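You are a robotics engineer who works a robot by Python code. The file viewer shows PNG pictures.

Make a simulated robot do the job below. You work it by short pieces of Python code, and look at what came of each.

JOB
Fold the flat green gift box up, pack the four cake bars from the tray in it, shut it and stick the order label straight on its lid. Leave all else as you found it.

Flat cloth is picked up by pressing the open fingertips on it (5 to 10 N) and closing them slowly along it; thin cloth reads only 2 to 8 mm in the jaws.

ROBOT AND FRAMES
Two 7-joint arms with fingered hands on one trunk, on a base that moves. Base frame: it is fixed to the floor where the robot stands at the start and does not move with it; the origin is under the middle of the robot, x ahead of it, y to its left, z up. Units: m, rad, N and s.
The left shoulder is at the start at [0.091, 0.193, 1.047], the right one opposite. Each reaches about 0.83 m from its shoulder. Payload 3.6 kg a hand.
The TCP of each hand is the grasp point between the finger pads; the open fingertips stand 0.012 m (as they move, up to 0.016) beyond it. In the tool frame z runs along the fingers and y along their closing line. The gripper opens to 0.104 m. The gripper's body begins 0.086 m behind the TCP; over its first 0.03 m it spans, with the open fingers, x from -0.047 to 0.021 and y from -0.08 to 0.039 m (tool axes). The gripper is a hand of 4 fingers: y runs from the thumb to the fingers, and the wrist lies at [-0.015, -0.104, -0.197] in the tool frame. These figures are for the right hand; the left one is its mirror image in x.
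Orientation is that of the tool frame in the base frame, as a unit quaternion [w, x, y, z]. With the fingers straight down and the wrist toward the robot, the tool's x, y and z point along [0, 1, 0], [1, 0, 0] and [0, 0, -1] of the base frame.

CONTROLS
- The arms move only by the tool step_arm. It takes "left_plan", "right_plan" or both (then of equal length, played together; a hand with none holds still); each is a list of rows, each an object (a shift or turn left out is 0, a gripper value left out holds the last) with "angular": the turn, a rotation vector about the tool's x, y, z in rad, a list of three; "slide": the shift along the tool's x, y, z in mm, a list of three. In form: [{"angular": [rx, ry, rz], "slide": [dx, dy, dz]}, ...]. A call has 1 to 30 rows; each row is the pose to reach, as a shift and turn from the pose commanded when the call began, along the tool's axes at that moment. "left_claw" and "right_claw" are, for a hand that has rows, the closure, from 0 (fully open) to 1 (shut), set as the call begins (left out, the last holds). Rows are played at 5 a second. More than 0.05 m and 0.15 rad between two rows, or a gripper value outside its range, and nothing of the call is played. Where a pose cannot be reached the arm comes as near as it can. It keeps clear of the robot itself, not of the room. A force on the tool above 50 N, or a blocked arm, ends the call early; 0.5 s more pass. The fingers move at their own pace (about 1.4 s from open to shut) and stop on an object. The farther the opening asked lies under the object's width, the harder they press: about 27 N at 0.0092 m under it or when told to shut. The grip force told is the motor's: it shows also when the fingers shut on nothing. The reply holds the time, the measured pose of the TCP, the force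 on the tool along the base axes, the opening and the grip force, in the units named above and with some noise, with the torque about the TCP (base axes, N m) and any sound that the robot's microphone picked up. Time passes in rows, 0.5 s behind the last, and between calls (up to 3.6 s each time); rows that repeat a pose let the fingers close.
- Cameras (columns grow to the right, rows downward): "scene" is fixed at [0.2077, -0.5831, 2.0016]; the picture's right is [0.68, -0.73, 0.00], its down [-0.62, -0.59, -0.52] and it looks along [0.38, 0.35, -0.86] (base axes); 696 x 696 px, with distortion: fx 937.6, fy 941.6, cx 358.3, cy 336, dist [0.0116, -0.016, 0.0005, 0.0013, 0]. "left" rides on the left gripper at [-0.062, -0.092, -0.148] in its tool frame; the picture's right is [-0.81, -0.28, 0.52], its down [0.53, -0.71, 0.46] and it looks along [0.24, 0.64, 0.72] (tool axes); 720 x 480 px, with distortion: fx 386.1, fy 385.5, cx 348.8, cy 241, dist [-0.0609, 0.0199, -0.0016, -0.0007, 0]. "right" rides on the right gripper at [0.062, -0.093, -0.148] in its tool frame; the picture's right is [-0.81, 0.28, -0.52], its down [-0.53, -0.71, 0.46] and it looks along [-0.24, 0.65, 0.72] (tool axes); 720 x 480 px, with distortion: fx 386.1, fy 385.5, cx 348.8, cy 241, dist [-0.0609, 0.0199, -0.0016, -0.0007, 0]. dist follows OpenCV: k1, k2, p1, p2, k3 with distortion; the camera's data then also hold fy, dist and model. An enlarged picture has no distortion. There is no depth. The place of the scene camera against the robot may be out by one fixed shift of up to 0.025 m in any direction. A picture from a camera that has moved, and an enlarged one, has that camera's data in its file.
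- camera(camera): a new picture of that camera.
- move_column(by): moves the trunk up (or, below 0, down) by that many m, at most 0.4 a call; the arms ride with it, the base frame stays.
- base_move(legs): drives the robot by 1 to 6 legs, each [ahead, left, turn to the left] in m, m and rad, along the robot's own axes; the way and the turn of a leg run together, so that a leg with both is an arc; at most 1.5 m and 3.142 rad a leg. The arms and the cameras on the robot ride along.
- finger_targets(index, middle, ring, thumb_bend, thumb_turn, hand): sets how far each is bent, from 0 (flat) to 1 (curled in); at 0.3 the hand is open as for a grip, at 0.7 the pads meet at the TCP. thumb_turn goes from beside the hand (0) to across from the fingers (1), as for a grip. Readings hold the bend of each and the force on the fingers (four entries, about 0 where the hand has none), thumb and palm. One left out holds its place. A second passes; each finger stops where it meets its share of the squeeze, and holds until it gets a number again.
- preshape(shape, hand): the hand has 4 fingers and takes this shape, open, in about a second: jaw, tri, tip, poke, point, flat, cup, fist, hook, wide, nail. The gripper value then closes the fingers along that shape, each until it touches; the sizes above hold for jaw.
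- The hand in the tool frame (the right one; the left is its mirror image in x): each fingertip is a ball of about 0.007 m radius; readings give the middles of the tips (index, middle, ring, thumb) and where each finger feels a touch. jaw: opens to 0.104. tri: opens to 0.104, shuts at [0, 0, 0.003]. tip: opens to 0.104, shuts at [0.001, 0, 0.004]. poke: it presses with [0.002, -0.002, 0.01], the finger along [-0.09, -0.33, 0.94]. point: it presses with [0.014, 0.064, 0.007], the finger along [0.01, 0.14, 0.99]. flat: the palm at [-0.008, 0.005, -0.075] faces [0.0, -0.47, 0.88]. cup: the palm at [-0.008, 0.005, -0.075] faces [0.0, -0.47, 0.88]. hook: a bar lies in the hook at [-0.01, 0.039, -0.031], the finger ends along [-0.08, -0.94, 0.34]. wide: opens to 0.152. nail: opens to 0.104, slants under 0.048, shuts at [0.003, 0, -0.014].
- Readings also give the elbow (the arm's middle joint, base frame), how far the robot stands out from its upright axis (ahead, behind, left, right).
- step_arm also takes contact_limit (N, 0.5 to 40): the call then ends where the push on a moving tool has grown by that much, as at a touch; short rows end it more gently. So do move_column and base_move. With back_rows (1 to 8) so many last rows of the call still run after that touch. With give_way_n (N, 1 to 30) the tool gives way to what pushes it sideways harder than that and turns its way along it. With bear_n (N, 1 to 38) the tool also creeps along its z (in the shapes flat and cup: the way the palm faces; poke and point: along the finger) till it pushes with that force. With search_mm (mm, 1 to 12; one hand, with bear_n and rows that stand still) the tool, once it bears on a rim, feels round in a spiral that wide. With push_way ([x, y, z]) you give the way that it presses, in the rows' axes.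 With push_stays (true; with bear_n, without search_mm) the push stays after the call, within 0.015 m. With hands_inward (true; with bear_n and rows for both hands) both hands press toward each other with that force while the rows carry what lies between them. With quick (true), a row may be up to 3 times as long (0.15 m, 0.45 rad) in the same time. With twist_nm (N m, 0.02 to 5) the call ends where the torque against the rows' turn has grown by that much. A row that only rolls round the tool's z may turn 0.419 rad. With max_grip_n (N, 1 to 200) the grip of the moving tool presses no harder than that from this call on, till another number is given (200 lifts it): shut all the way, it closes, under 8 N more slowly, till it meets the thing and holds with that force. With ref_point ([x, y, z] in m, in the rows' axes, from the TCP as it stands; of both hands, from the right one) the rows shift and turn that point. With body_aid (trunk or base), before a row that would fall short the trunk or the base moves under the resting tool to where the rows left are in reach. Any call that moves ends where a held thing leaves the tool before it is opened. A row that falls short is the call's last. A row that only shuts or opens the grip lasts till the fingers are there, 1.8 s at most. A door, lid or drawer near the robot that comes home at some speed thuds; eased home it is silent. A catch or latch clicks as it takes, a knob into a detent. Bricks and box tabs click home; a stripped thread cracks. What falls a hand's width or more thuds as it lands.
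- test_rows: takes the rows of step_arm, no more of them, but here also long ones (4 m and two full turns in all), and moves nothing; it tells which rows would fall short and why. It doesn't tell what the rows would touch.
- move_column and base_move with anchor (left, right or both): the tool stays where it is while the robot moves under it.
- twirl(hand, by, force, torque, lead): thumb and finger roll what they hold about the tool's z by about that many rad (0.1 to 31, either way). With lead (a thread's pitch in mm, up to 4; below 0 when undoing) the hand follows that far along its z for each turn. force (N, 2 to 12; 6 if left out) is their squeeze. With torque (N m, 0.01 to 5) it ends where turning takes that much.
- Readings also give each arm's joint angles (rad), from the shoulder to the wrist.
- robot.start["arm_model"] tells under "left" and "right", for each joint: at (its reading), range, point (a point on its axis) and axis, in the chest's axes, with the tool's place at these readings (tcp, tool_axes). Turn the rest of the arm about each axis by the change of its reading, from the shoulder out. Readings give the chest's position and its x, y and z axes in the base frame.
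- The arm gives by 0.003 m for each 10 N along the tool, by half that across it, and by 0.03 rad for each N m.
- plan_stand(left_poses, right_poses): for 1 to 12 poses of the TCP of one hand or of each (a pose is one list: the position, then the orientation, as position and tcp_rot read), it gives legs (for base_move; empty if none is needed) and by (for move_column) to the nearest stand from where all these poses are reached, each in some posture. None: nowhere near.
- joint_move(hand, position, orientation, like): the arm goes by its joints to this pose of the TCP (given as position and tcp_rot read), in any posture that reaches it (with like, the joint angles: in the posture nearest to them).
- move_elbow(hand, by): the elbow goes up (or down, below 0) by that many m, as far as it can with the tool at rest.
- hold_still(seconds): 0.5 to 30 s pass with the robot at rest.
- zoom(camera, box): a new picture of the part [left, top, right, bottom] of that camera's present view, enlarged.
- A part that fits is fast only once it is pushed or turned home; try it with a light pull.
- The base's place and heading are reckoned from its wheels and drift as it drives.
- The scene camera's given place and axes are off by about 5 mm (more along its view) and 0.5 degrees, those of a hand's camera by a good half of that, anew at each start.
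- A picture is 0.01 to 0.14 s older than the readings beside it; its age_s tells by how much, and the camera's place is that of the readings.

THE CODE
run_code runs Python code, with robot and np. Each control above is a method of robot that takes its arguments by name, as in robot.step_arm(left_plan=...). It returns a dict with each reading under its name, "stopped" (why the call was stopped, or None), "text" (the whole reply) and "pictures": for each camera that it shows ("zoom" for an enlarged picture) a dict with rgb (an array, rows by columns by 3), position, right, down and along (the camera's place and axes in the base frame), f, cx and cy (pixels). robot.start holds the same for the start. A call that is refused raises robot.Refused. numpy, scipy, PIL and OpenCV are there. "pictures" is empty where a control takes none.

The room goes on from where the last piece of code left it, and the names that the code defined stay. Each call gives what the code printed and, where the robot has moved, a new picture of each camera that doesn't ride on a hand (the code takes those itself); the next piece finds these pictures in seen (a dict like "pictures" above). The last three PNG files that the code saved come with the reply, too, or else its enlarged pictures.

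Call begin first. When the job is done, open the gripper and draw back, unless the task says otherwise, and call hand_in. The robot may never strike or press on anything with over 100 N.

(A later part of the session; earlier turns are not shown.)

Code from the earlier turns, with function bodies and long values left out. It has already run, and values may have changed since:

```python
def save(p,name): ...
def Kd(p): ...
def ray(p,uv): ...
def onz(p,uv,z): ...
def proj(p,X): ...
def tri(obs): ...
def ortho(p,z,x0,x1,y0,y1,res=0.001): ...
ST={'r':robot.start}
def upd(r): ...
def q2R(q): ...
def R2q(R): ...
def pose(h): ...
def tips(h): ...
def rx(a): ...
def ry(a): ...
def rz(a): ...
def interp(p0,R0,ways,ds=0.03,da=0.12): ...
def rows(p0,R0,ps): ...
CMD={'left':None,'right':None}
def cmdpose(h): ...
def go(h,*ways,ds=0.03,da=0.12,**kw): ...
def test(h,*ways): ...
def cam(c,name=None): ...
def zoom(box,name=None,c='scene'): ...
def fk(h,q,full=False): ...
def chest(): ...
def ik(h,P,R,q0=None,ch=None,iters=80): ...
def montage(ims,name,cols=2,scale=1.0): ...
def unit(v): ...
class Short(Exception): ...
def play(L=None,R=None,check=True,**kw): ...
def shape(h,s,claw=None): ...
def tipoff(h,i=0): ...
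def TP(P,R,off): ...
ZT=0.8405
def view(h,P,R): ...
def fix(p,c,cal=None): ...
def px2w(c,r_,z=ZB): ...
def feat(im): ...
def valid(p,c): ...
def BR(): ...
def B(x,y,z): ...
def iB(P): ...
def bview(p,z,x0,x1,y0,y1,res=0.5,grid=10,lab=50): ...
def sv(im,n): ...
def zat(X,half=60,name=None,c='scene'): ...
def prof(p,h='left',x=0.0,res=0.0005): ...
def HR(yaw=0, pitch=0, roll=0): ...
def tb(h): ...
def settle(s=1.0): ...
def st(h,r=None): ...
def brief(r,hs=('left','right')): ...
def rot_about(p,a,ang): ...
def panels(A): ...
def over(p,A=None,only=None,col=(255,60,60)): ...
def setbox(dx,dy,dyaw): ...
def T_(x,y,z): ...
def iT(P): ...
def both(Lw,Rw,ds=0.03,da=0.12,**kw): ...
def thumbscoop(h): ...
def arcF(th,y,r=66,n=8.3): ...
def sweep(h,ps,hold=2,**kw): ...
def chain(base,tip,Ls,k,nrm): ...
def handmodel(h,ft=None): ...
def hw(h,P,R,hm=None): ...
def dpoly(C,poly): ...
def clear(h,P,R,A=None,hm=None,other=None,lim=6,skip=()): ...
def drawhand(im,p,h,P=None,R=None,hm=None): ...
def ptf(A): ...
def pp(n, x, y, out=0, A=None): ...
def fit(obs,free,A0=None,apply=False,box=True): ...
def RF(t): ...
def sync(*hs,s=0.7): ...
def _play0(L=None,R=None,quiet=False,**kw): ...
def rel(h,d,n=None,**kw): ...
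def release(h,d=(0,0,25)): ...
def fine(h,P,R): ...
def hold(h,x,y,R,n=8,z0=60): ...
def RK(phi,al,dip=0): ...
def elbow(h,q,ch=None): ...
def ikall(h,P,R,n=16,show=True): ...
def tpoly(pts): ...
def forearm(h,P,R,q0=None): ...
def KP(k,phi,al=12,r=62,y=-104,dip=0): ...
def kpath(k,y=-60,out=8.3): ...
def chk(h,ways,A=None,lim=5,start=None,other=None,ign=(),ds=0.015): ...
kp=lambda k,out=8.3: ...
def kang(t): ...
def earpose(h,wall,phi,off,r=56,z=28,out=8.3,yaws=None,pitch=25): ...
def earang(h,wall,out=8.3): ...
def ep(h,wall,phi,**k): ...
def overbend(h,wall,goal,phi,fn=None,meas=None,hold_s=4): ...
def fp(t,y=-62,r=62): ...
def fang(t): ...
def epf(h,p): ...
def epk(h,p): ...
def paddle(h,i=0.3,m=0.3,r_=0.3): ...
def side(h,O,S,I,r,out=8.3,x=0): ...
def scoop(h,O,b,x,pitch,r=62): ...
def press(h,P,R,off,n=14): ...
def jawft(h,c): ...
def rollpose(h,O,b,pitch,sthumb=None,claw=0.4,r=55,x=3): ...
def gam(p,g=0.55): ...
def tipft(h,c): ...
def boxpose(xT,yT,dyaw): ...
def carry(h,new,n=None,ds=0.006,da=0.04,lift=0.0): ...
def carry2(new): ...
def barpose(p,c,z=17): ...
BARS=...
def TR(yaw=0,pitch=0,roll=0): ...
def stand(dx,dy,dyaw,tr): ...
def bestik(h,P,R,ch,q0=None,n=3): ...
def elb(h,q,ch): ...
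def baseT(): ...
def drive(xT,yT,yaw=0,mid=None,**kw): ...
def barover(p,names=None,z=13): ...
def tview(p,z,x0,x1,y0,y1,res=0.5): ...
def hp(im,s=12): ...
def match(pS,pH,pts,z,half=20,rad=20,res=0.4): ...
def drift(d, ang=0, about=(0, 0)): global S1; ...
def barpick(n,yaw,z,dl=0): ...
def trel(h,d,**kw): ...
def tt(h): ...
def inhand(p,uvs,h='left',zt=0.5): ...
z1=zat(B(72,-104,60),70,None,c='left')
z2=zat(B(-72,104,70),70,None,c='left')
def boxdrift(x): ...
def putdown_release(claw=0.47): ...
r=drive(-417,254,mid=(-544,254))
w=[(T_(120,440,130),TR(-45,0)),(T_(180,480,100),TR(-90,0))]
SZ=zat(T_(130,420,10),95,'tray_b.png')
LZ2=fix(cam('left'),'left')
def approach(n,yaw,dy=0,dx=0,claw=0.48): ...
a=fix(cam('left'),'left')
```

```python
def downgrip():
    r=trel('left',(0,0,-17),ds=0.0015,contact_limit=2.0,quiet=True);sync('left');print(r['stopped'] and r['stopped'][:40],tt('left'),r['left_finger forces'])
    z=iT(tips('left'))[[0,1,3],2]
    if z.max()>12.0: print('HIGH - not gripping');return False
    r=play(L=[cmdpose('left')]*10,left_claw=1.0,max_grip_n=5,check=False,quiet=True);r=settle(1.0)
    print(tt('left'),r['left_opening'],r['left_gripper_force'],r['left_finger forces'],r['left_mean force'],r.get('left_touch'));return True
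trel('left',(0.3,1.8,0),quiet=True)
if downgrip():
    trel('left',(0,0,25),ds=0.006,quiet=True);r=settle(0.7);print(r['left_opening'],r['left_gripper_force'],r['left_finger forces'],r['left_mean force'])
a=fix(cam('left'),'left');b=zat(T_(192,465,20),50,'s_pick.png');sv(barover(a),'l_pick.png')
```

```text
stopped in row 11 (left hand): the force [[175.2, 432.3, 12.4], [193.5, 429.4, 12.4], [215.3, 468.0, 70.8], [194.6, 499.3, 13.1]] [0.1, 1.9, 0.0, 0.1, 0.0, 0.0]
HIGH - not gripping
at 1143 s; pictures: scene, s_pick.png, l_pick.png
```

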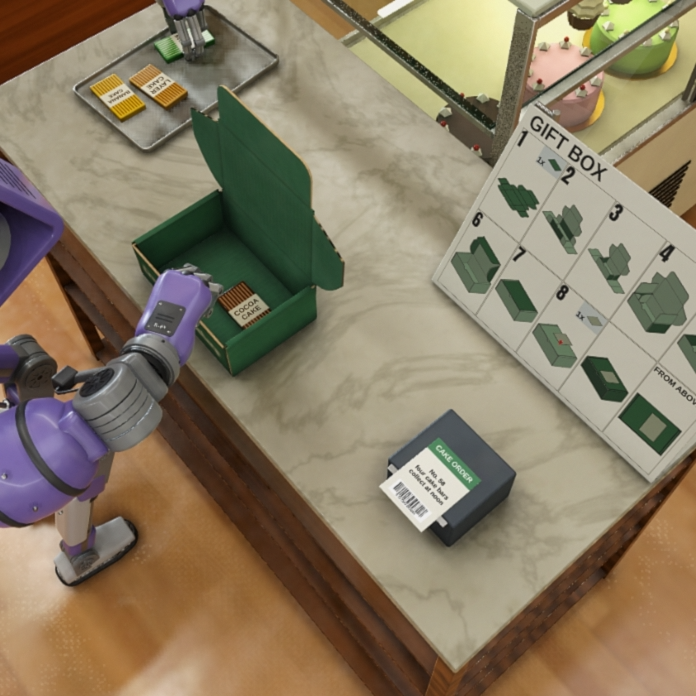

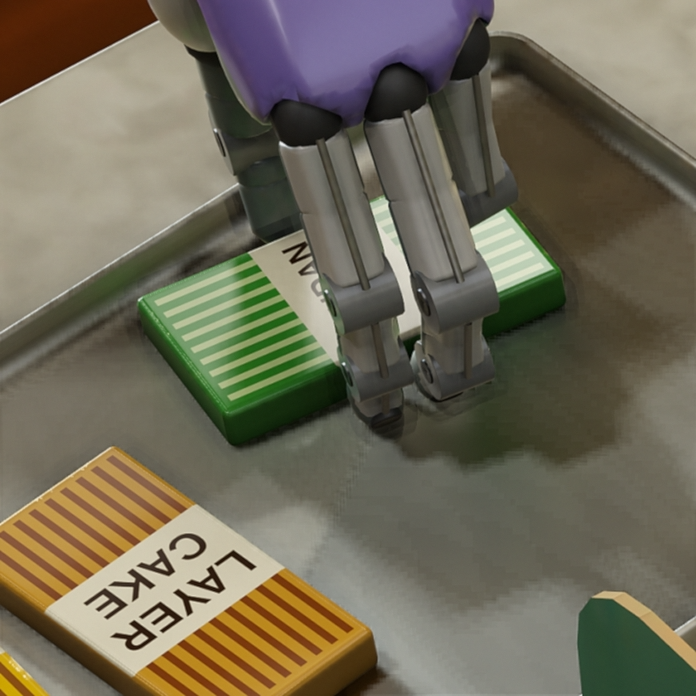

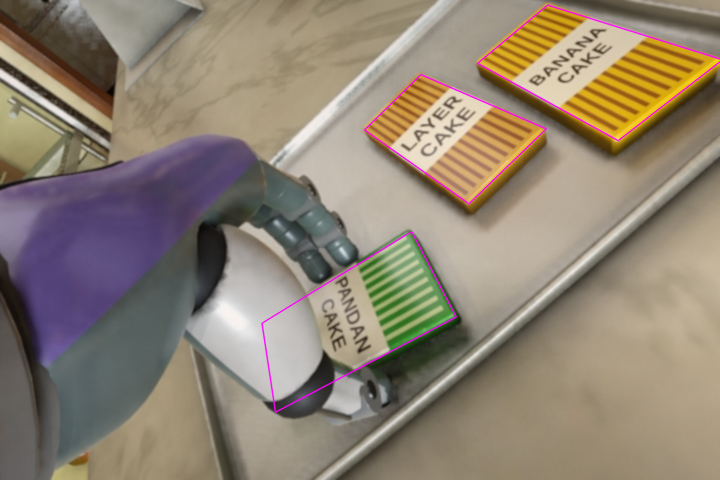

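```python
r=ST['r'];print(r['left_touch'],r['left_fingertips'],r['left_mean force'])
CMD['left']=pose('left');trel('left',(0,0,0.5),quiet=True)
r=play(L=[cmdpose('left')]*10,left_claw=1.0,max_grip_n=5,check=False,quiet=True);r=settle(1.0)
print(tt('left'),r['left_opening'],r['left_gripper_force'],r['left_finger forces'],r['left_mean force'],r.get('left_touch'))
if 0.04<r['left_opening']<0.052:
    trel('left',(0,0,25),ds=0.006,quiet=True);r=settle(0.7);print(r['left_opening'],r['left_gripper_force'],r['left_finger forces'],r['left_mean force'])
a=fix(cam('left'),'left');b=zat(T_(192,465,20),50,'s_pick.png');sv(barover(a),'l_pick.png')
```

```text
[None, [0.0129, 0.0333, 0.0121], None, None] [[-0.0097, 0.0344, 0.0036], [0.0088, 0.0346, 0.0036], [0.0249, -0.0069, -0.0547], [-0.0001, -0.0347, 0.0031]] [-0.09, -0.17, 1.92]
[[176.2, 436.8, 12.4], [194.9, 434.2, 12.4], [214.9, 466.7, 80.3], [194.0, 496.5, 12.5]] 0.046 4.7 [3.1, 2.7, 0.0, 0.1, 4.6, 0.0] [0.45, -0.52, 0.9] [[-0.0104, 0.0259, 0.0061], [0.0098, 0.0245, 0.0046], None, [-0.0005, -0.0257, 0.0037]]
0.0459 4.8 [2.4, 2.3, 0.0, 0.1, 4.6, 0.1] [-0.04, 0.05, -0.59]
at 1149 s; pictures: scene, s_pick.png, l_pick.png
```

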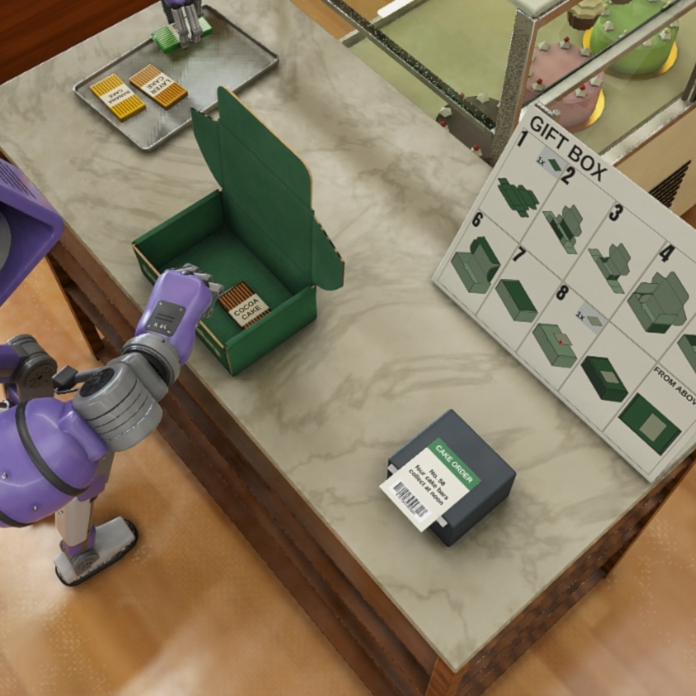

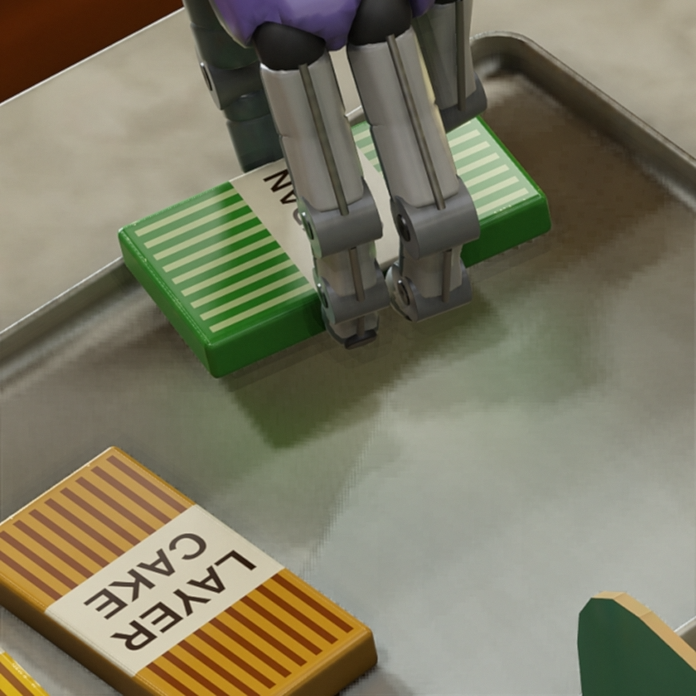

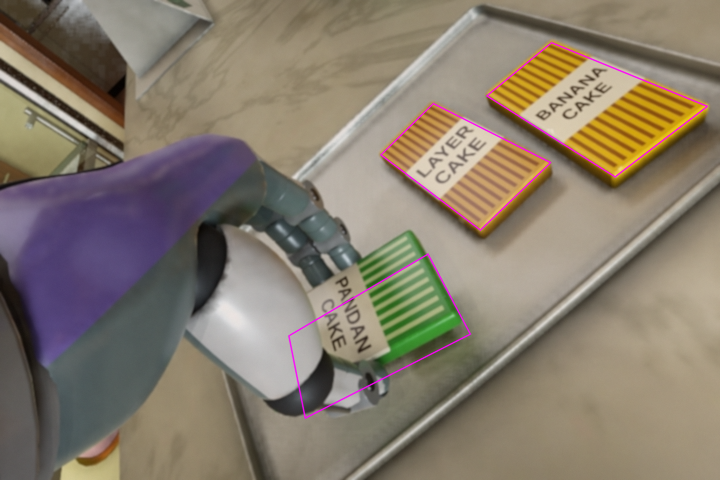

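```python
del BARS['pandan']
def tobox():
    r=drive(-547,24,mid=(-547,baseT()[0][1]));print(r['left_opening'],np.round(iB(pose('left')[0])))
    w=[(B(-20,100,135),HR(0))]
    chk('left',w);r=go('left',*w,ds=0.02,quiet=True);sync('left')
    global z1,z2,a
    a=fix(cam('left'),'left')
    z1=zat(B(72,-104,60),70,None,c='left');z2=zat(B(-72,104,70),70,None,c='left')
    montage([over(z1,only=['K']),over(z2,only=['F']),over(a,only=['base','F','K','Ol','Or','Il','Ir','Lid','Dr'])],'z.png')
w=[(T_(185,460,90),TR(-98)),(T_(120,420,120),TR(-49)),(T_(40,400,130),TR(0))]
chk('left',w);r=go('left',*w,ds=0.02,da=0.08,quiet=True);sync('left');print(r['left_opening'],r['left_gripper_force'],r['left_finger forces'])
tobox()
```

```text
chk left 22 rows: clear
0.0459 4.9 [2.5, 2.3, 0.0, 0.0, 4.8, 0.0]
drive [[-0.129, 0.001, 0.0], [-0.001, -0.236, 0.0]] None None
(array([-549.7169,   27.5489]), np.float64(0.18424015898695512))
0.0448 [-32. 170. 132.]
chk left 5 rows: clear
at 1161 s; pictures: scene, z.png
```

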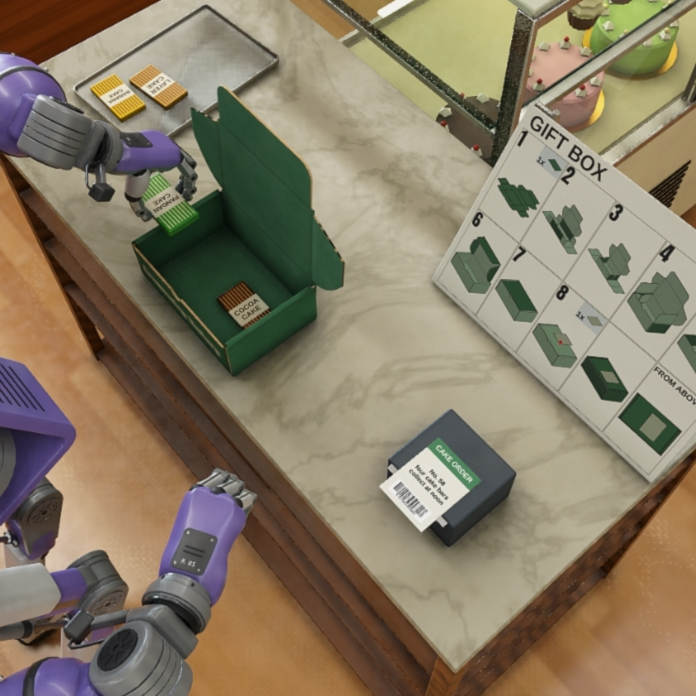

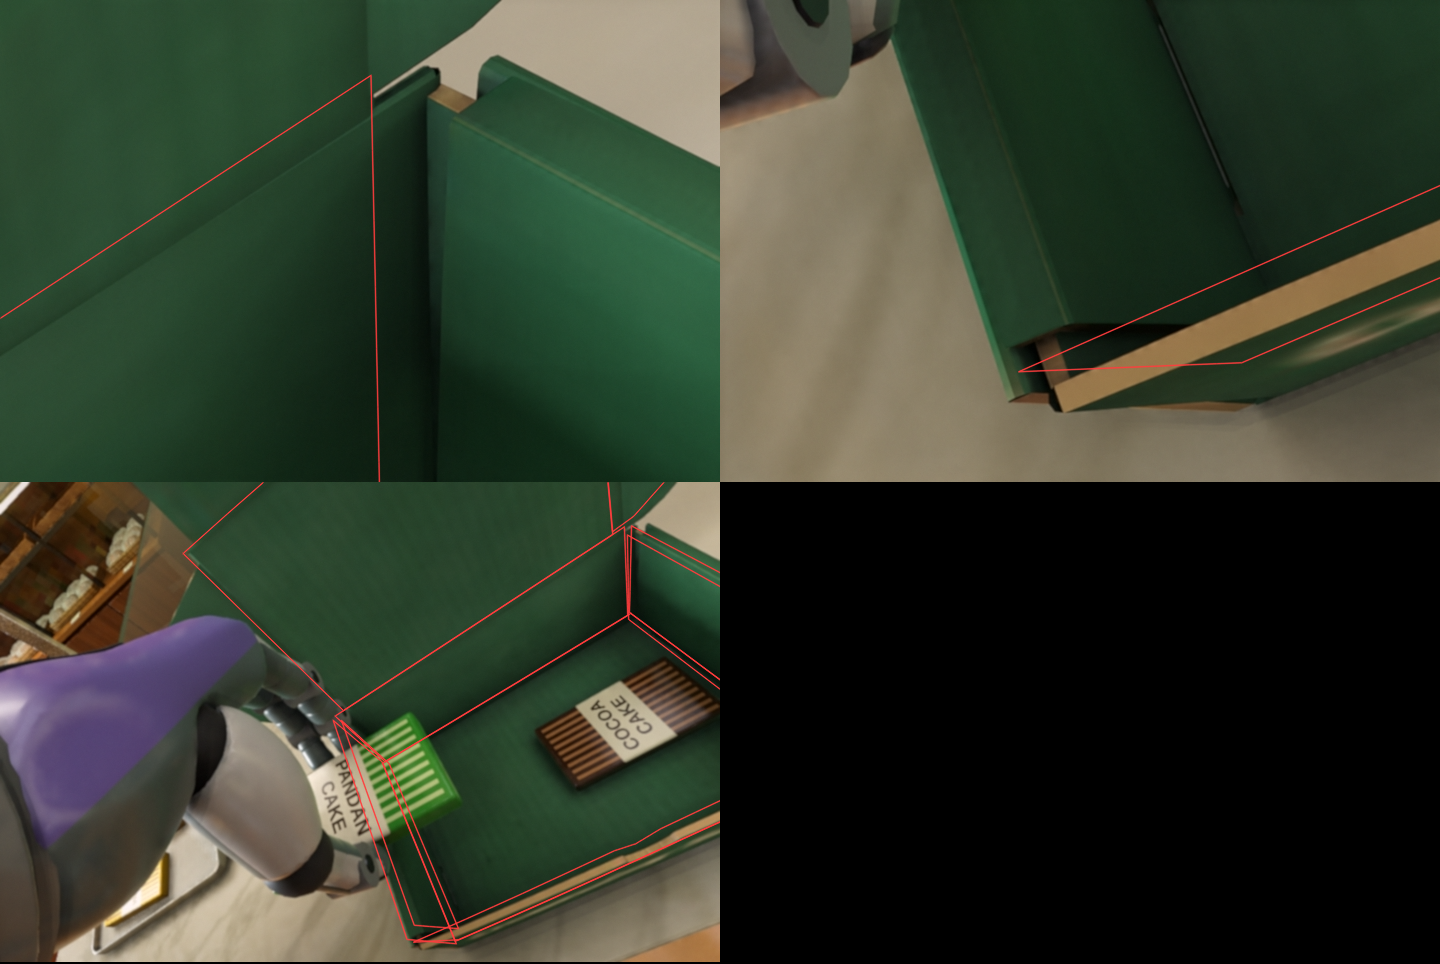

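```python
def refit(u2,u1,u1b):
    x=fit([(z2,u2,'F',-151.5,109.5),(z1,u1,'K',152,-109.5),(z1,u1b,'K',152,-102)],[]);boxdrift(x)
refit((339,398),(435,73),(372,108))
def inbox(p,uvs,z=14): return np.round([iB(onz(p,uv,ZT+z/1000)) for uv in uvs],1)
print(inbox(a,[(537,246),(577,305),(668,177)]));print(inhand(a,[(411,231),(461,317)]))
def place(x,y):
    w=[(B(x-3,y,125),HR(0)),(B(x,y,60),HR(0)),(B(x,y,26),HR(0))]
    chk('left',w)
    go('left',w[0],ds=0.02,quiet=True);sync('left')
    r=go('left',*w[1:],ds=0.008,contact_limit=3,quiet=True);print(r['stopped']);sync('left');st('left')
    if r['stopped']: return r
    fine('left',B(x,y,24),HR(0))
    r=go('left',(B(x,y,10),HR(0)),ds=0.0015,contact_limit=2.0);print(r['left_opening']);return r
r=place(4,50.5)
a=fix(cam('left'),'left');SB=zat(B(0,0,40),100,'s_box.png');sv(over(a,only=['base','F','K','Ol','Or','Il','Ir','Lid','Dr']),'l_box.png')
```

```text
box [-4.3 -3.4 -0.4] {} res mm [-0.1  0.2 -0.1 -0.4  0.1  0.1]
[[ 27.6  -1.7  14. ]
 [-21.2   0.7  14. ]
 [ 24.4 -92.6  14. ]]
[[-47.2  20.6   0.5]
 [-48.9 -28.4   0.5]]
chk left 12 rows: clear
None
left tcp [ 5.7 49.5 26.6] tips [[35.5, 40.1, 23.1], [35.4, 58.9, 23.0], [0.6, 74.9, 90.6], [-24.9, 48.9, 23.6]] touch [[30.6, 40.3, 22.3], [29.3, 58.6, 22.6], None, [-20.8, 49.6, 24.3]] F [ 0.1 -0.  -0.2] ff [2.8, 1.9, 0.0, 0.1, 4.8, 0.0]
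left tcp [ 4.3 50.8 13.9] tips [[34.3, 43.1, 9.7], [33.4, 58.3, 9.8], [-1.5, 76.2, 77.9], [-27.4, 50.7, 11.1]] touch [[27.8, 43.4, 10.1], [28.3, 59.1, 10.4], None, [-21.9, 51.4, 10.9]] F [-0.7  0.5  0.2] ff [2.5, 2.1, 0.0, 0.0, 4.7, 0.2]
   t 1171.4 stopped: stopped in row 9 (left hand): the force on the tool changed by as much as was asked; the commanded pose now li 
0.0466
at 1171 s; pictures: scene, s_box.png, l_box.png
```

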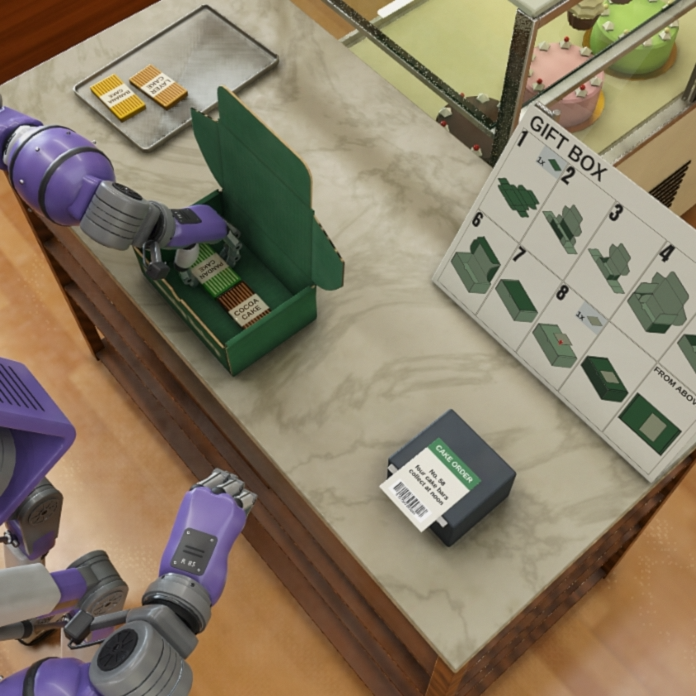

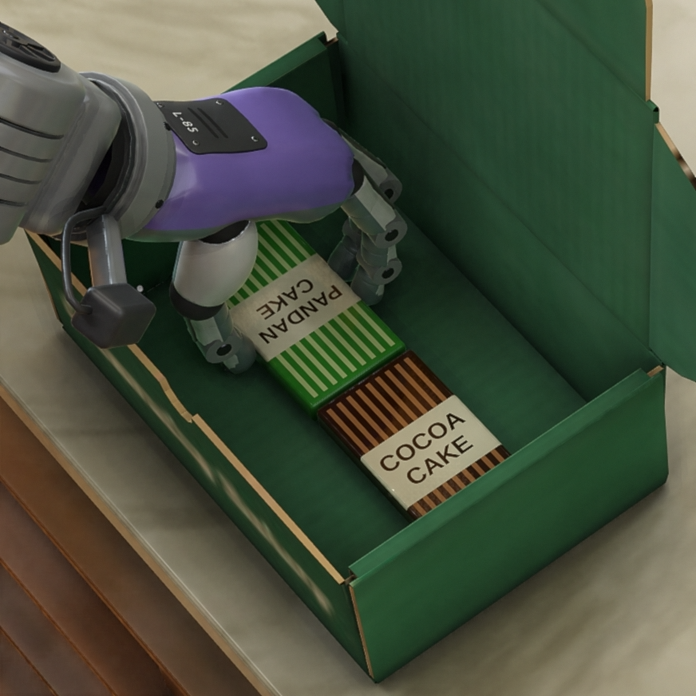

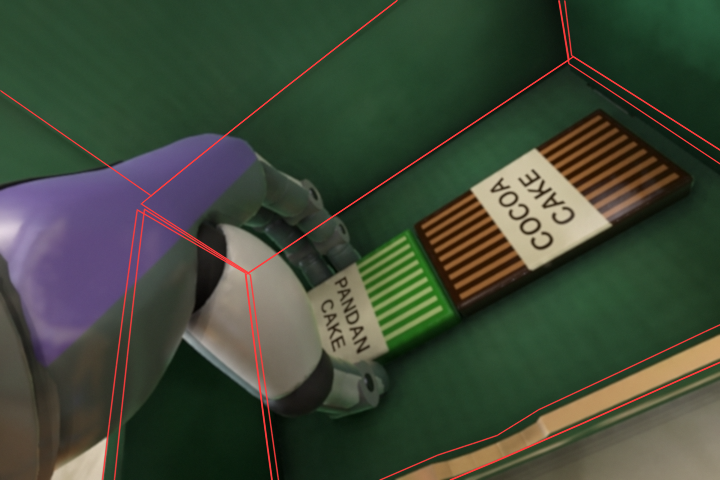

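```python
putdown_release()
go('left',(B(-25,60,135),HR(0)),quiet=True)
shape('left','tip',0.6);sync('left');print(ST['r']['left_fingertips'])
a=fix(cam('left'),'left');sv(over(a,only=['base','F','K','Ol','Or','Il','Ir','Lid','Dr']),'l_box.png')
for y in(36,-36):
    for x in(-36,15): print(x,y,clear('left',B(x,y,15.5),HR(-88),lim=12),forearm('left',B(x,y,15.5),HR(-88)))
chk('left',[(B(-36,36,130),HR(-88)),(B(-36,36,15.5),HR(-88)),(B(15,36,15.5),HR(-88))],ign=('base','table'),lim=15)
```

```text
left tcp [ 2.6 48.5 13.8] tips [[36.4, 39.3, 10.2], [36.8, 56.6, 10.5], [-3.3, 73.9, 77.8], [-32.8, 49.4, 10.4]] touch None F [-0.3 -0.2  0.2] ff [0.0, 0.3, 0.0, 0.0, 0.0, 0.0]
left tip [[0.0007, 0.0276, 0.0039], [0.009, -0.0034, -0.0479], [0.0247, -0.0075, -0.0559], [-0.0001, -0.0285, 0.0031]] [0.53, 0.93, 0.95, 0.54, 1.0]
[[0.0007, 0.0276, 0.0039], [0.009, -0.0034, -0.0479], [0.0247, -0.0075, -0.0559], [-0.0001, -0.0285, 0.0031]]
-36 36 [('f02', 'base', 2.1), ('t2', 'base', 2.9), ('f02', 'table', 4.6), ('t2', 'table', 5.4)] ('ik 0.000 m 0.69', {}, 'elbow', array([-183.,  382.,  193.]))
15 36 [('f02', 'base', 2.1), ('t2', 'base', 2.9), ('wrist', 'Dl', 8.4), ('f02', 'table', 4.6), ('t2', 'table', 5.4)] ('ik 0.000 m 0.86', {}, 'elbow', array([-166.,  356.,  195.]))
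-36 -36 [('f02', 'base', 2.1), ('t2', 'base', 2.9), ('f02', 'table', 4.6), ('t2', 'table', 5.4)] ('ik 0.000 m 0.78', {}, 'elbow', array([-155.,  326.,  189.]))
15 -36 [('f02', 'base', 2.1), ('t2', 'base', 2.9), ('wrist', 'Lid', 8.2), ('wrist', 'T', 9.9), ('f02', 'table', 4.6), ('t2', 'table', 5.4)] ('ik 0.000 m 0.75', {}, 'elbow', array([-144.,  302.,  194.]))
chk left 28 rows: wrist-Dl 8@27
at 1182 s; pictures: scene, l_box.png
```

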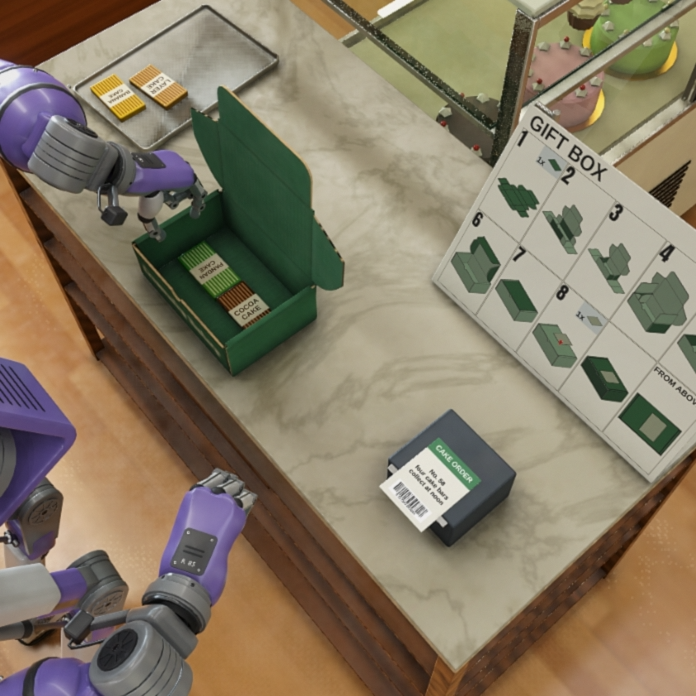

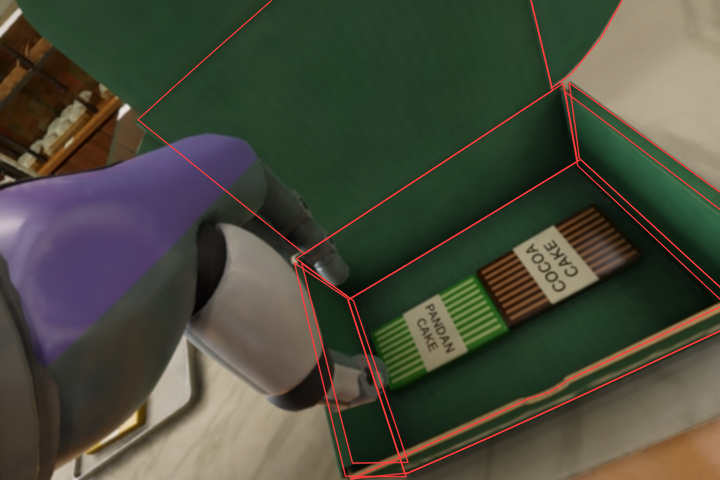

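```python
def slide(y,x1):
    w=[(B(-35,y,125),HR(-89,0,2)),(B(-35,y,30),HR(-89,0,2))]
    chk('left',w,lim=10);go('left',w[0],quiet=True);sync('left')
    r=go('left',w[1],ds=0.008,contact_limit=3,quiet=True);sync('left')
    if r['stopped']: print(r['stopped']);return
    fine('left',B(-35,y,24),HR(-89,0,2));r=go('left',(B(-35,y,15.5),HR(-89,0,2)),ds=0.002,contact_limit=2,quiet=True);print(r['stopped']);sync('left');st('left')
    r=go('left',(B(x1,y,15.5),HR(-89,0,7)),ds=0.003,contact_limit=3,quiet=True);print(r['stopped']);sync('left');st('left')
slide(37,12)
a=fix(cam('left'),'left');SB=zat(B(0,0,40),100,'s_box.png');sv(over(a,only=['base','F','K','Ol','Or','Il','Ir','Lid','Dr']),'l_box.png')
```

```text
chk left 23 rows: clear
None
left tcp [-32.   36.2  16.3] tips [[-30.9, 8.6, 12.5], [-24.5, 39.9, 64.4], [-9.1, 44.2, 72.9], [-32.4, 64.7, 13.1]] touch None F [-0.  -0.1 -0.1] ff [0.1, 0.0, 0.0, 0.0, 0.1, 0.0]
stopped in row 14 (left hand): the force on the tool changed by as much as was asked; the commanded pose now lies on the row's line, as far along as the tool got
left tcp [ 2.  34.7 14.9] tips [[3.7, 7.1, 11.1], [5.7, 38.2, 63.5], [20.4, 42.6, 73.1], [1.6, 63.2, 11.8]] touch [[0.9, 4.5, 2.5], None, None, None] F [-0.   0.2  0.5] ff [0.4, 0.1, 0.1, 0.0, 0.1, 0.0]
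at 1198 s; pictures: scene, s_box.png, l_box.png
```

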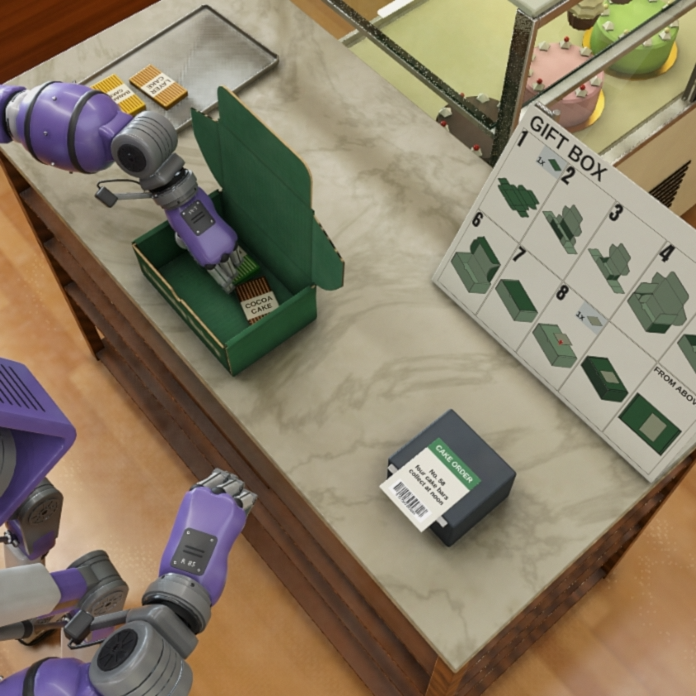

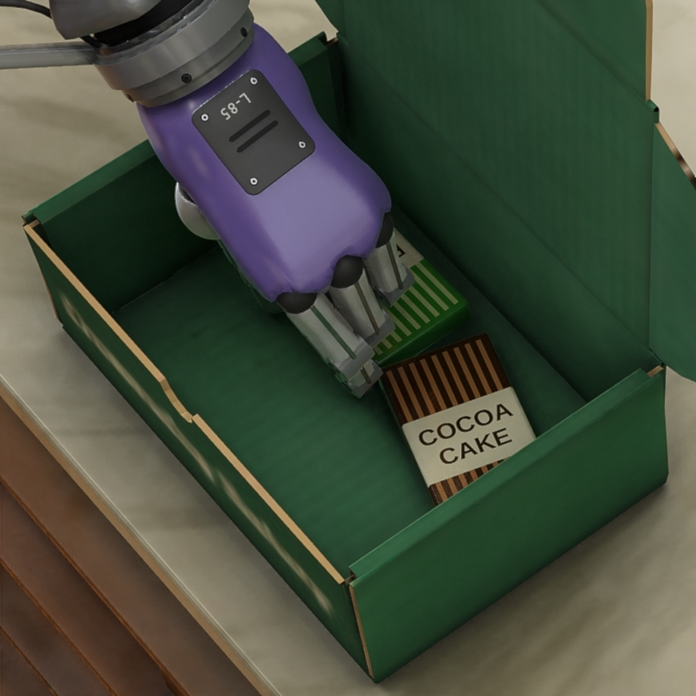

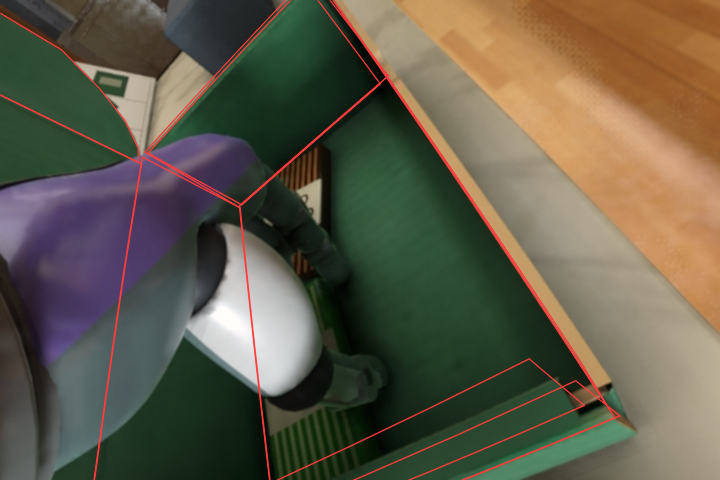

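```python
go('left',(B(-3,38,17.5),HR(-89,0,5.5)),(B(-3,43,17.5),HR(-89,0,5.5)),ds=0.003,quiet=True);sync('left');st('left')
r=go('left',(B(12,43,17.5),HR(-89,0,7)),ds=0.003,contact_limit=3,quiet=True);print(r['stopped']);sync('left');st('left')
go('left',(B(4,41,19),HR(-89,0,6)),(B(-25,30,32),HR(-89,0,3)),(B(-35,-37,32),HR(-89,0,2)),ds=0.008,quiet=True,contact_limit=3);sync('left');st('left')
a=fix(cam('left'),'left');SB=zat(B(0,0,40),100,'s_box.png');sv(over(a,only=['base','F','K','Ol','Or','Il','Ir','Lid','Dr']),'l_box.png')
```

```text
left tcp [-3.7 44.6 18. ] tips [[-2.2, 17.0, 14.0], [0.4, 47.7, 66.6], [15.2, 51.9, 76.2], [-3.8, 73.1, 15.1]] touch None F [0.  0.1 0.2] ff [0.1, 0.1, 0.0, 0.0, 0.0, 0.0]
None
left tcp [10.3 41.8 16.8] tips [[12.0, 14.2, 13.2], [13.7, 45.6, 65.4], [28.3, 50.0, 75.1], [10.0, 70.3, 13.5]] touch None F [-0.2 -0.1  0.1] ff [0.0, 0.1, 0.0, 0.0, 0.1, 0.0]
left tcp [-34.6 -34.7  31.7] tips [[-33.4, -62.3, 27.7], [-27.5, -31.4, 79.9], [-12.2, -27.2, 88.5], [-35.0, -6.2, 28.7]] touch None F [-0.2  0.  -0.3] ff [0.0, 0.0, 0.1, 0.0, 0.0, 0.1]
at 1208 s; pictures: scene, s_box.png, l_box.png
```

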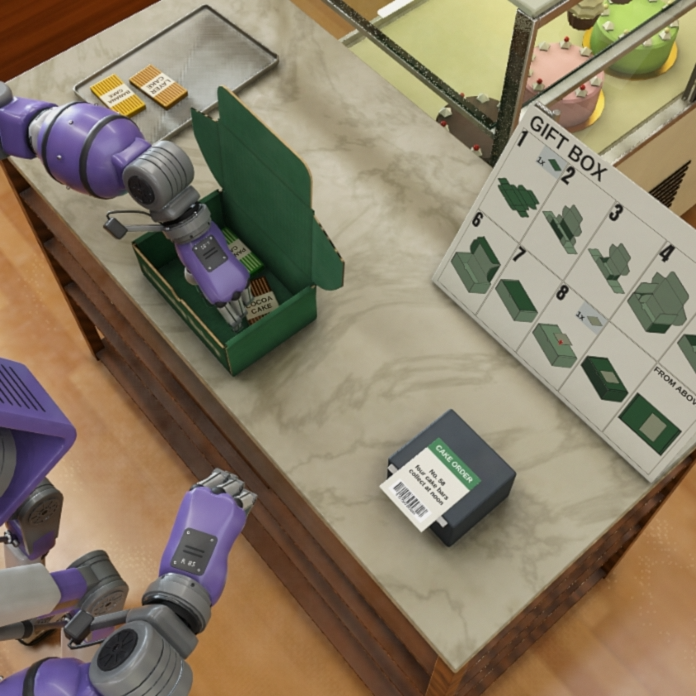

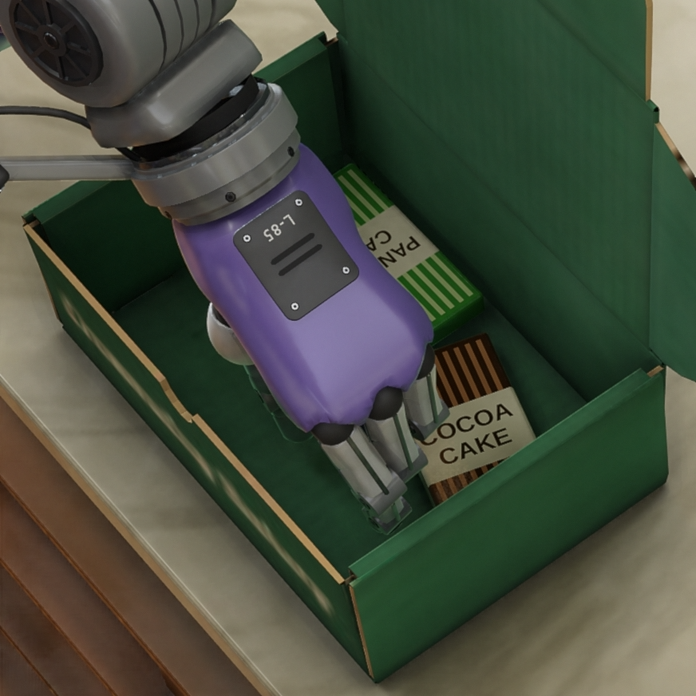

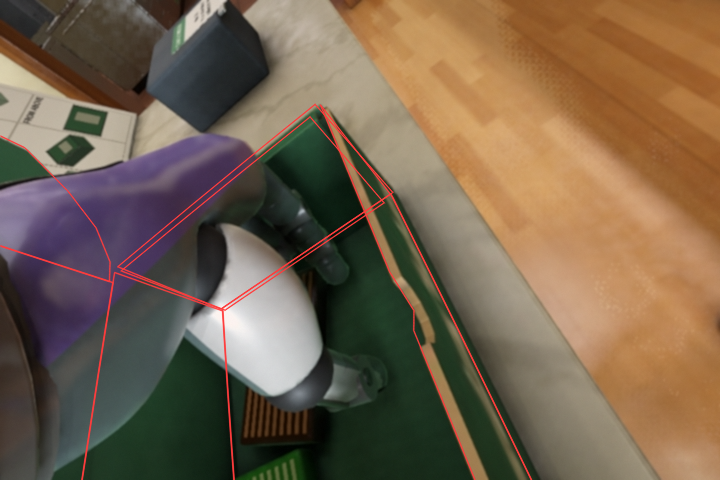

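```python
go('left',(B(-33,-41,24),HR(-89,0,2)),ds=0.004,quiet=True,contact_limit=3);fine('left',B(-33,-41,23),HR(-89,0,2))
r=go('left',(B(-33,-41,17.5),HR(-89,0,2)),ds=0.002,contact_limit=2,quiet=True);print(r['stopped']);sync('left');st('left')
r=go('left',(B(12,-41,17.5),HR(-89,0,7)),ds=0.003,contact_limit=3,quiet=True);print(r['stopped']);sync('left');st('left')
go('left',(B(2,-39,20),HR(-89,0,6)),(B(-15,-25,50),HR(-89,0,3)),ds=0.008,quiet=True,contact_limit=3)
go('left',(B(-25,0,130),HR(-89,0,2)),(B(-30,100,135),HR(0)),quiet=True);sync('left')
a=fix(cam('left'),'left');SB=zat(B(0,0,40),100,'s_box.png');sv(over(a,only=['base','F','K','Ol','Or','Il','Ir','Lid','Dr']),'l_box.png')
sv(bview(a,14,-90,90,-130,130,0.3),'top.png')
```

```text
None
left tcp [-32.6 -41.2  16.6] tips [[-31.1, -68.8, 12.6], [-25.5, -37.9, 64.8], [-10.2, -33.4, 73.4], [-33.3, -12.7, 13.6]] touch None F [-0.  -0.1  0.2] ff [0.1, 0.0, 0.1, 0.1, 0.1, 0.0]
None
left tcp [ 13.5 -40.2  18.8] tips [[15.1, -67.8, 14.9], [16.7, -36.9, 67.4], [31.2, -32.7, 77.3], [13.4, -11.7, 15.8]] touch None F [-0.3 -0.1 -0. ] ff [0.1, 0.0, 0.1, 0.0, 0.0, 0.0]
at 1222 s; pictures: scene, s_box.png, l_box.png, top.png
```

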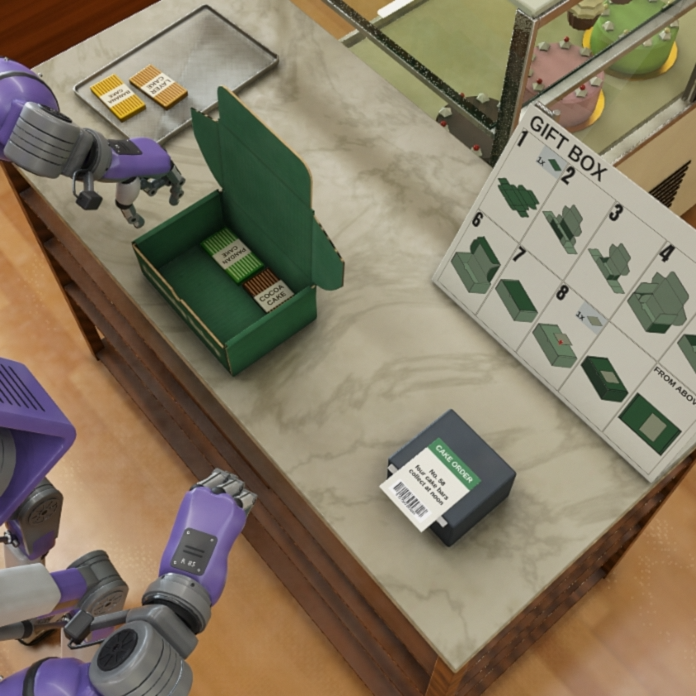

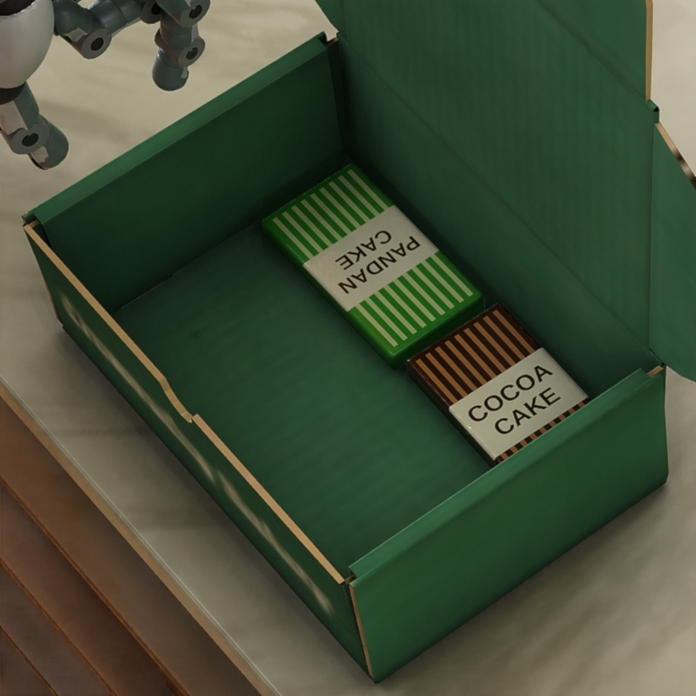

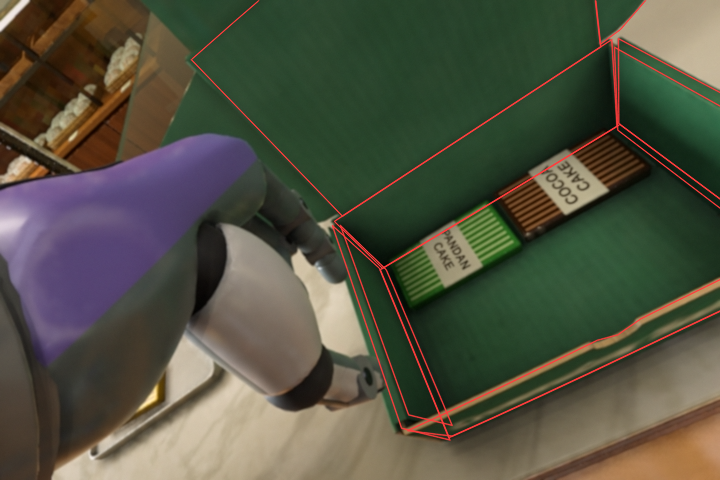

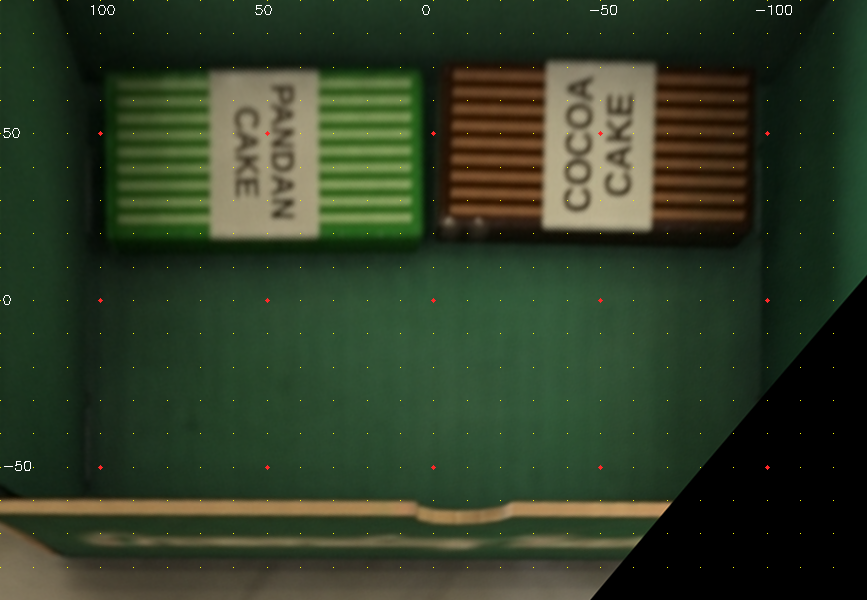

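```python
def totray():
    go('left',(B(-30,150,135),HR(0)),quiet=True)
    r=drive(-417,254,mid=(baseT()[0][0],254))
shape('left','tri',0.0)
totray()
w=[(T_(120,440,130),TR(-45,0)),(T_(130,450,100),TR(-85,0))]
chk('left',w);go('left',*w,quiet=True);sync('left');print(ST['r']['left_fingertips'])
LZ2=fix(cam('left'),'left');sv(barover(LZ2),'l2.png')
M=match(SZ,LZ2,[BARS[n][0][:2] for n in BARS],13,half=16,rad=25)
```

```text
left tri [[-0.0086, 0.0589, 0.0031], [0.0089, 0.0589, 0.004], [0.0247, -0.0075, -0.0559], [0.0, -0.0593, 0.0016]] [0.31, 0.3, 0.95, 0.33, 0.97]
drive [[0.002, 0.227, 0.0], [0.129, -0.001, -0.01]] None None
(array([-422.0105,  254.296 ]), np.float64(-0.03755013287884612))
chk left 15 rows: clear
[[-0.0086, 0.0589, 0.0031], [0.0089, 0.0589, 0.004], [0.0247, -0.0075, -0.0559], [0.0, -0.0593, 0.0016]]
(32, 431) [-4.2 -6.2] score 0.93
(97, 407) [-4.2 -7.4] score 0.94
at 1237 s; pictures: scene, l2.png
```

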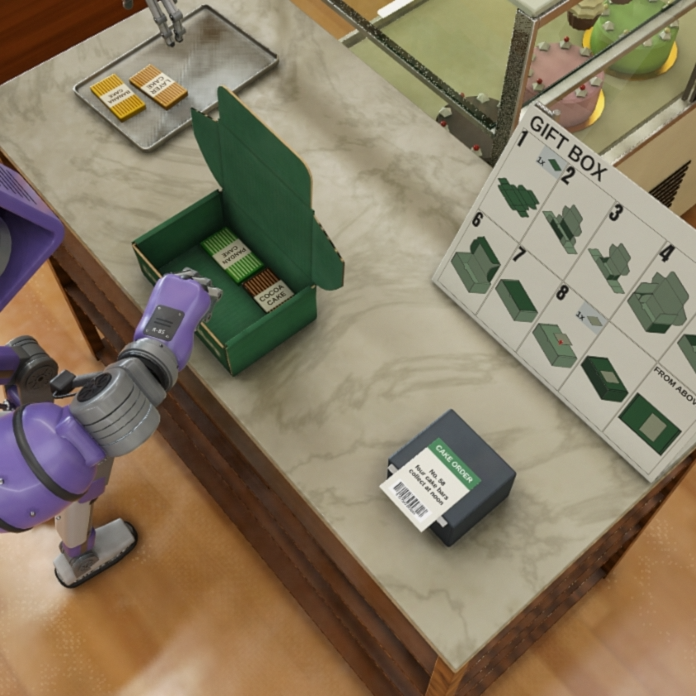

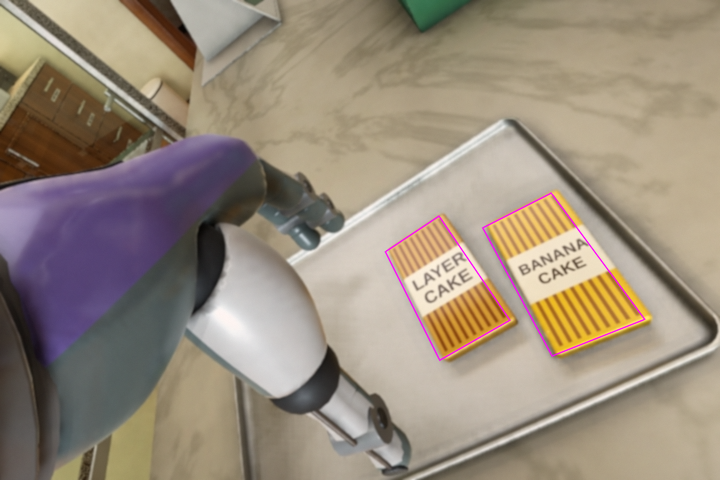

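```python
SZ=zat(T_(130,420,10),95,None)
M=match(SZ,LZ2,[BARS[n][0][:2] for n in BARS],13,half=16,rad=25)
d=np.mean([m[1] for m in M],0)-[0,-2.7];print(d);drift(d)
P,R=approach('layer',BARS['layer'][1],dx=1.5,claw=0.0)
a=fix(cam('left'),'left');b=zat(T_(80,410,20),55,'s_pick.png');sv(barover(a),'l_pick.png')
```

```text
(32, 431) [-3.  -2.2] score 0.92
(97, 407) [-3. -3.] score 0.92
[-3.   0.1]
[ 94.5 408.4  28.8] [ 96.8 407.   28. ] [[93.1, 348.9, 25.9], [110.5, 351.0, 24.9], [118.3, 419.0, 84.6], [87.2, 467.3, 27.1]]
at 1250 s; pictures: scene, s_pick.png, l_pick.png
```

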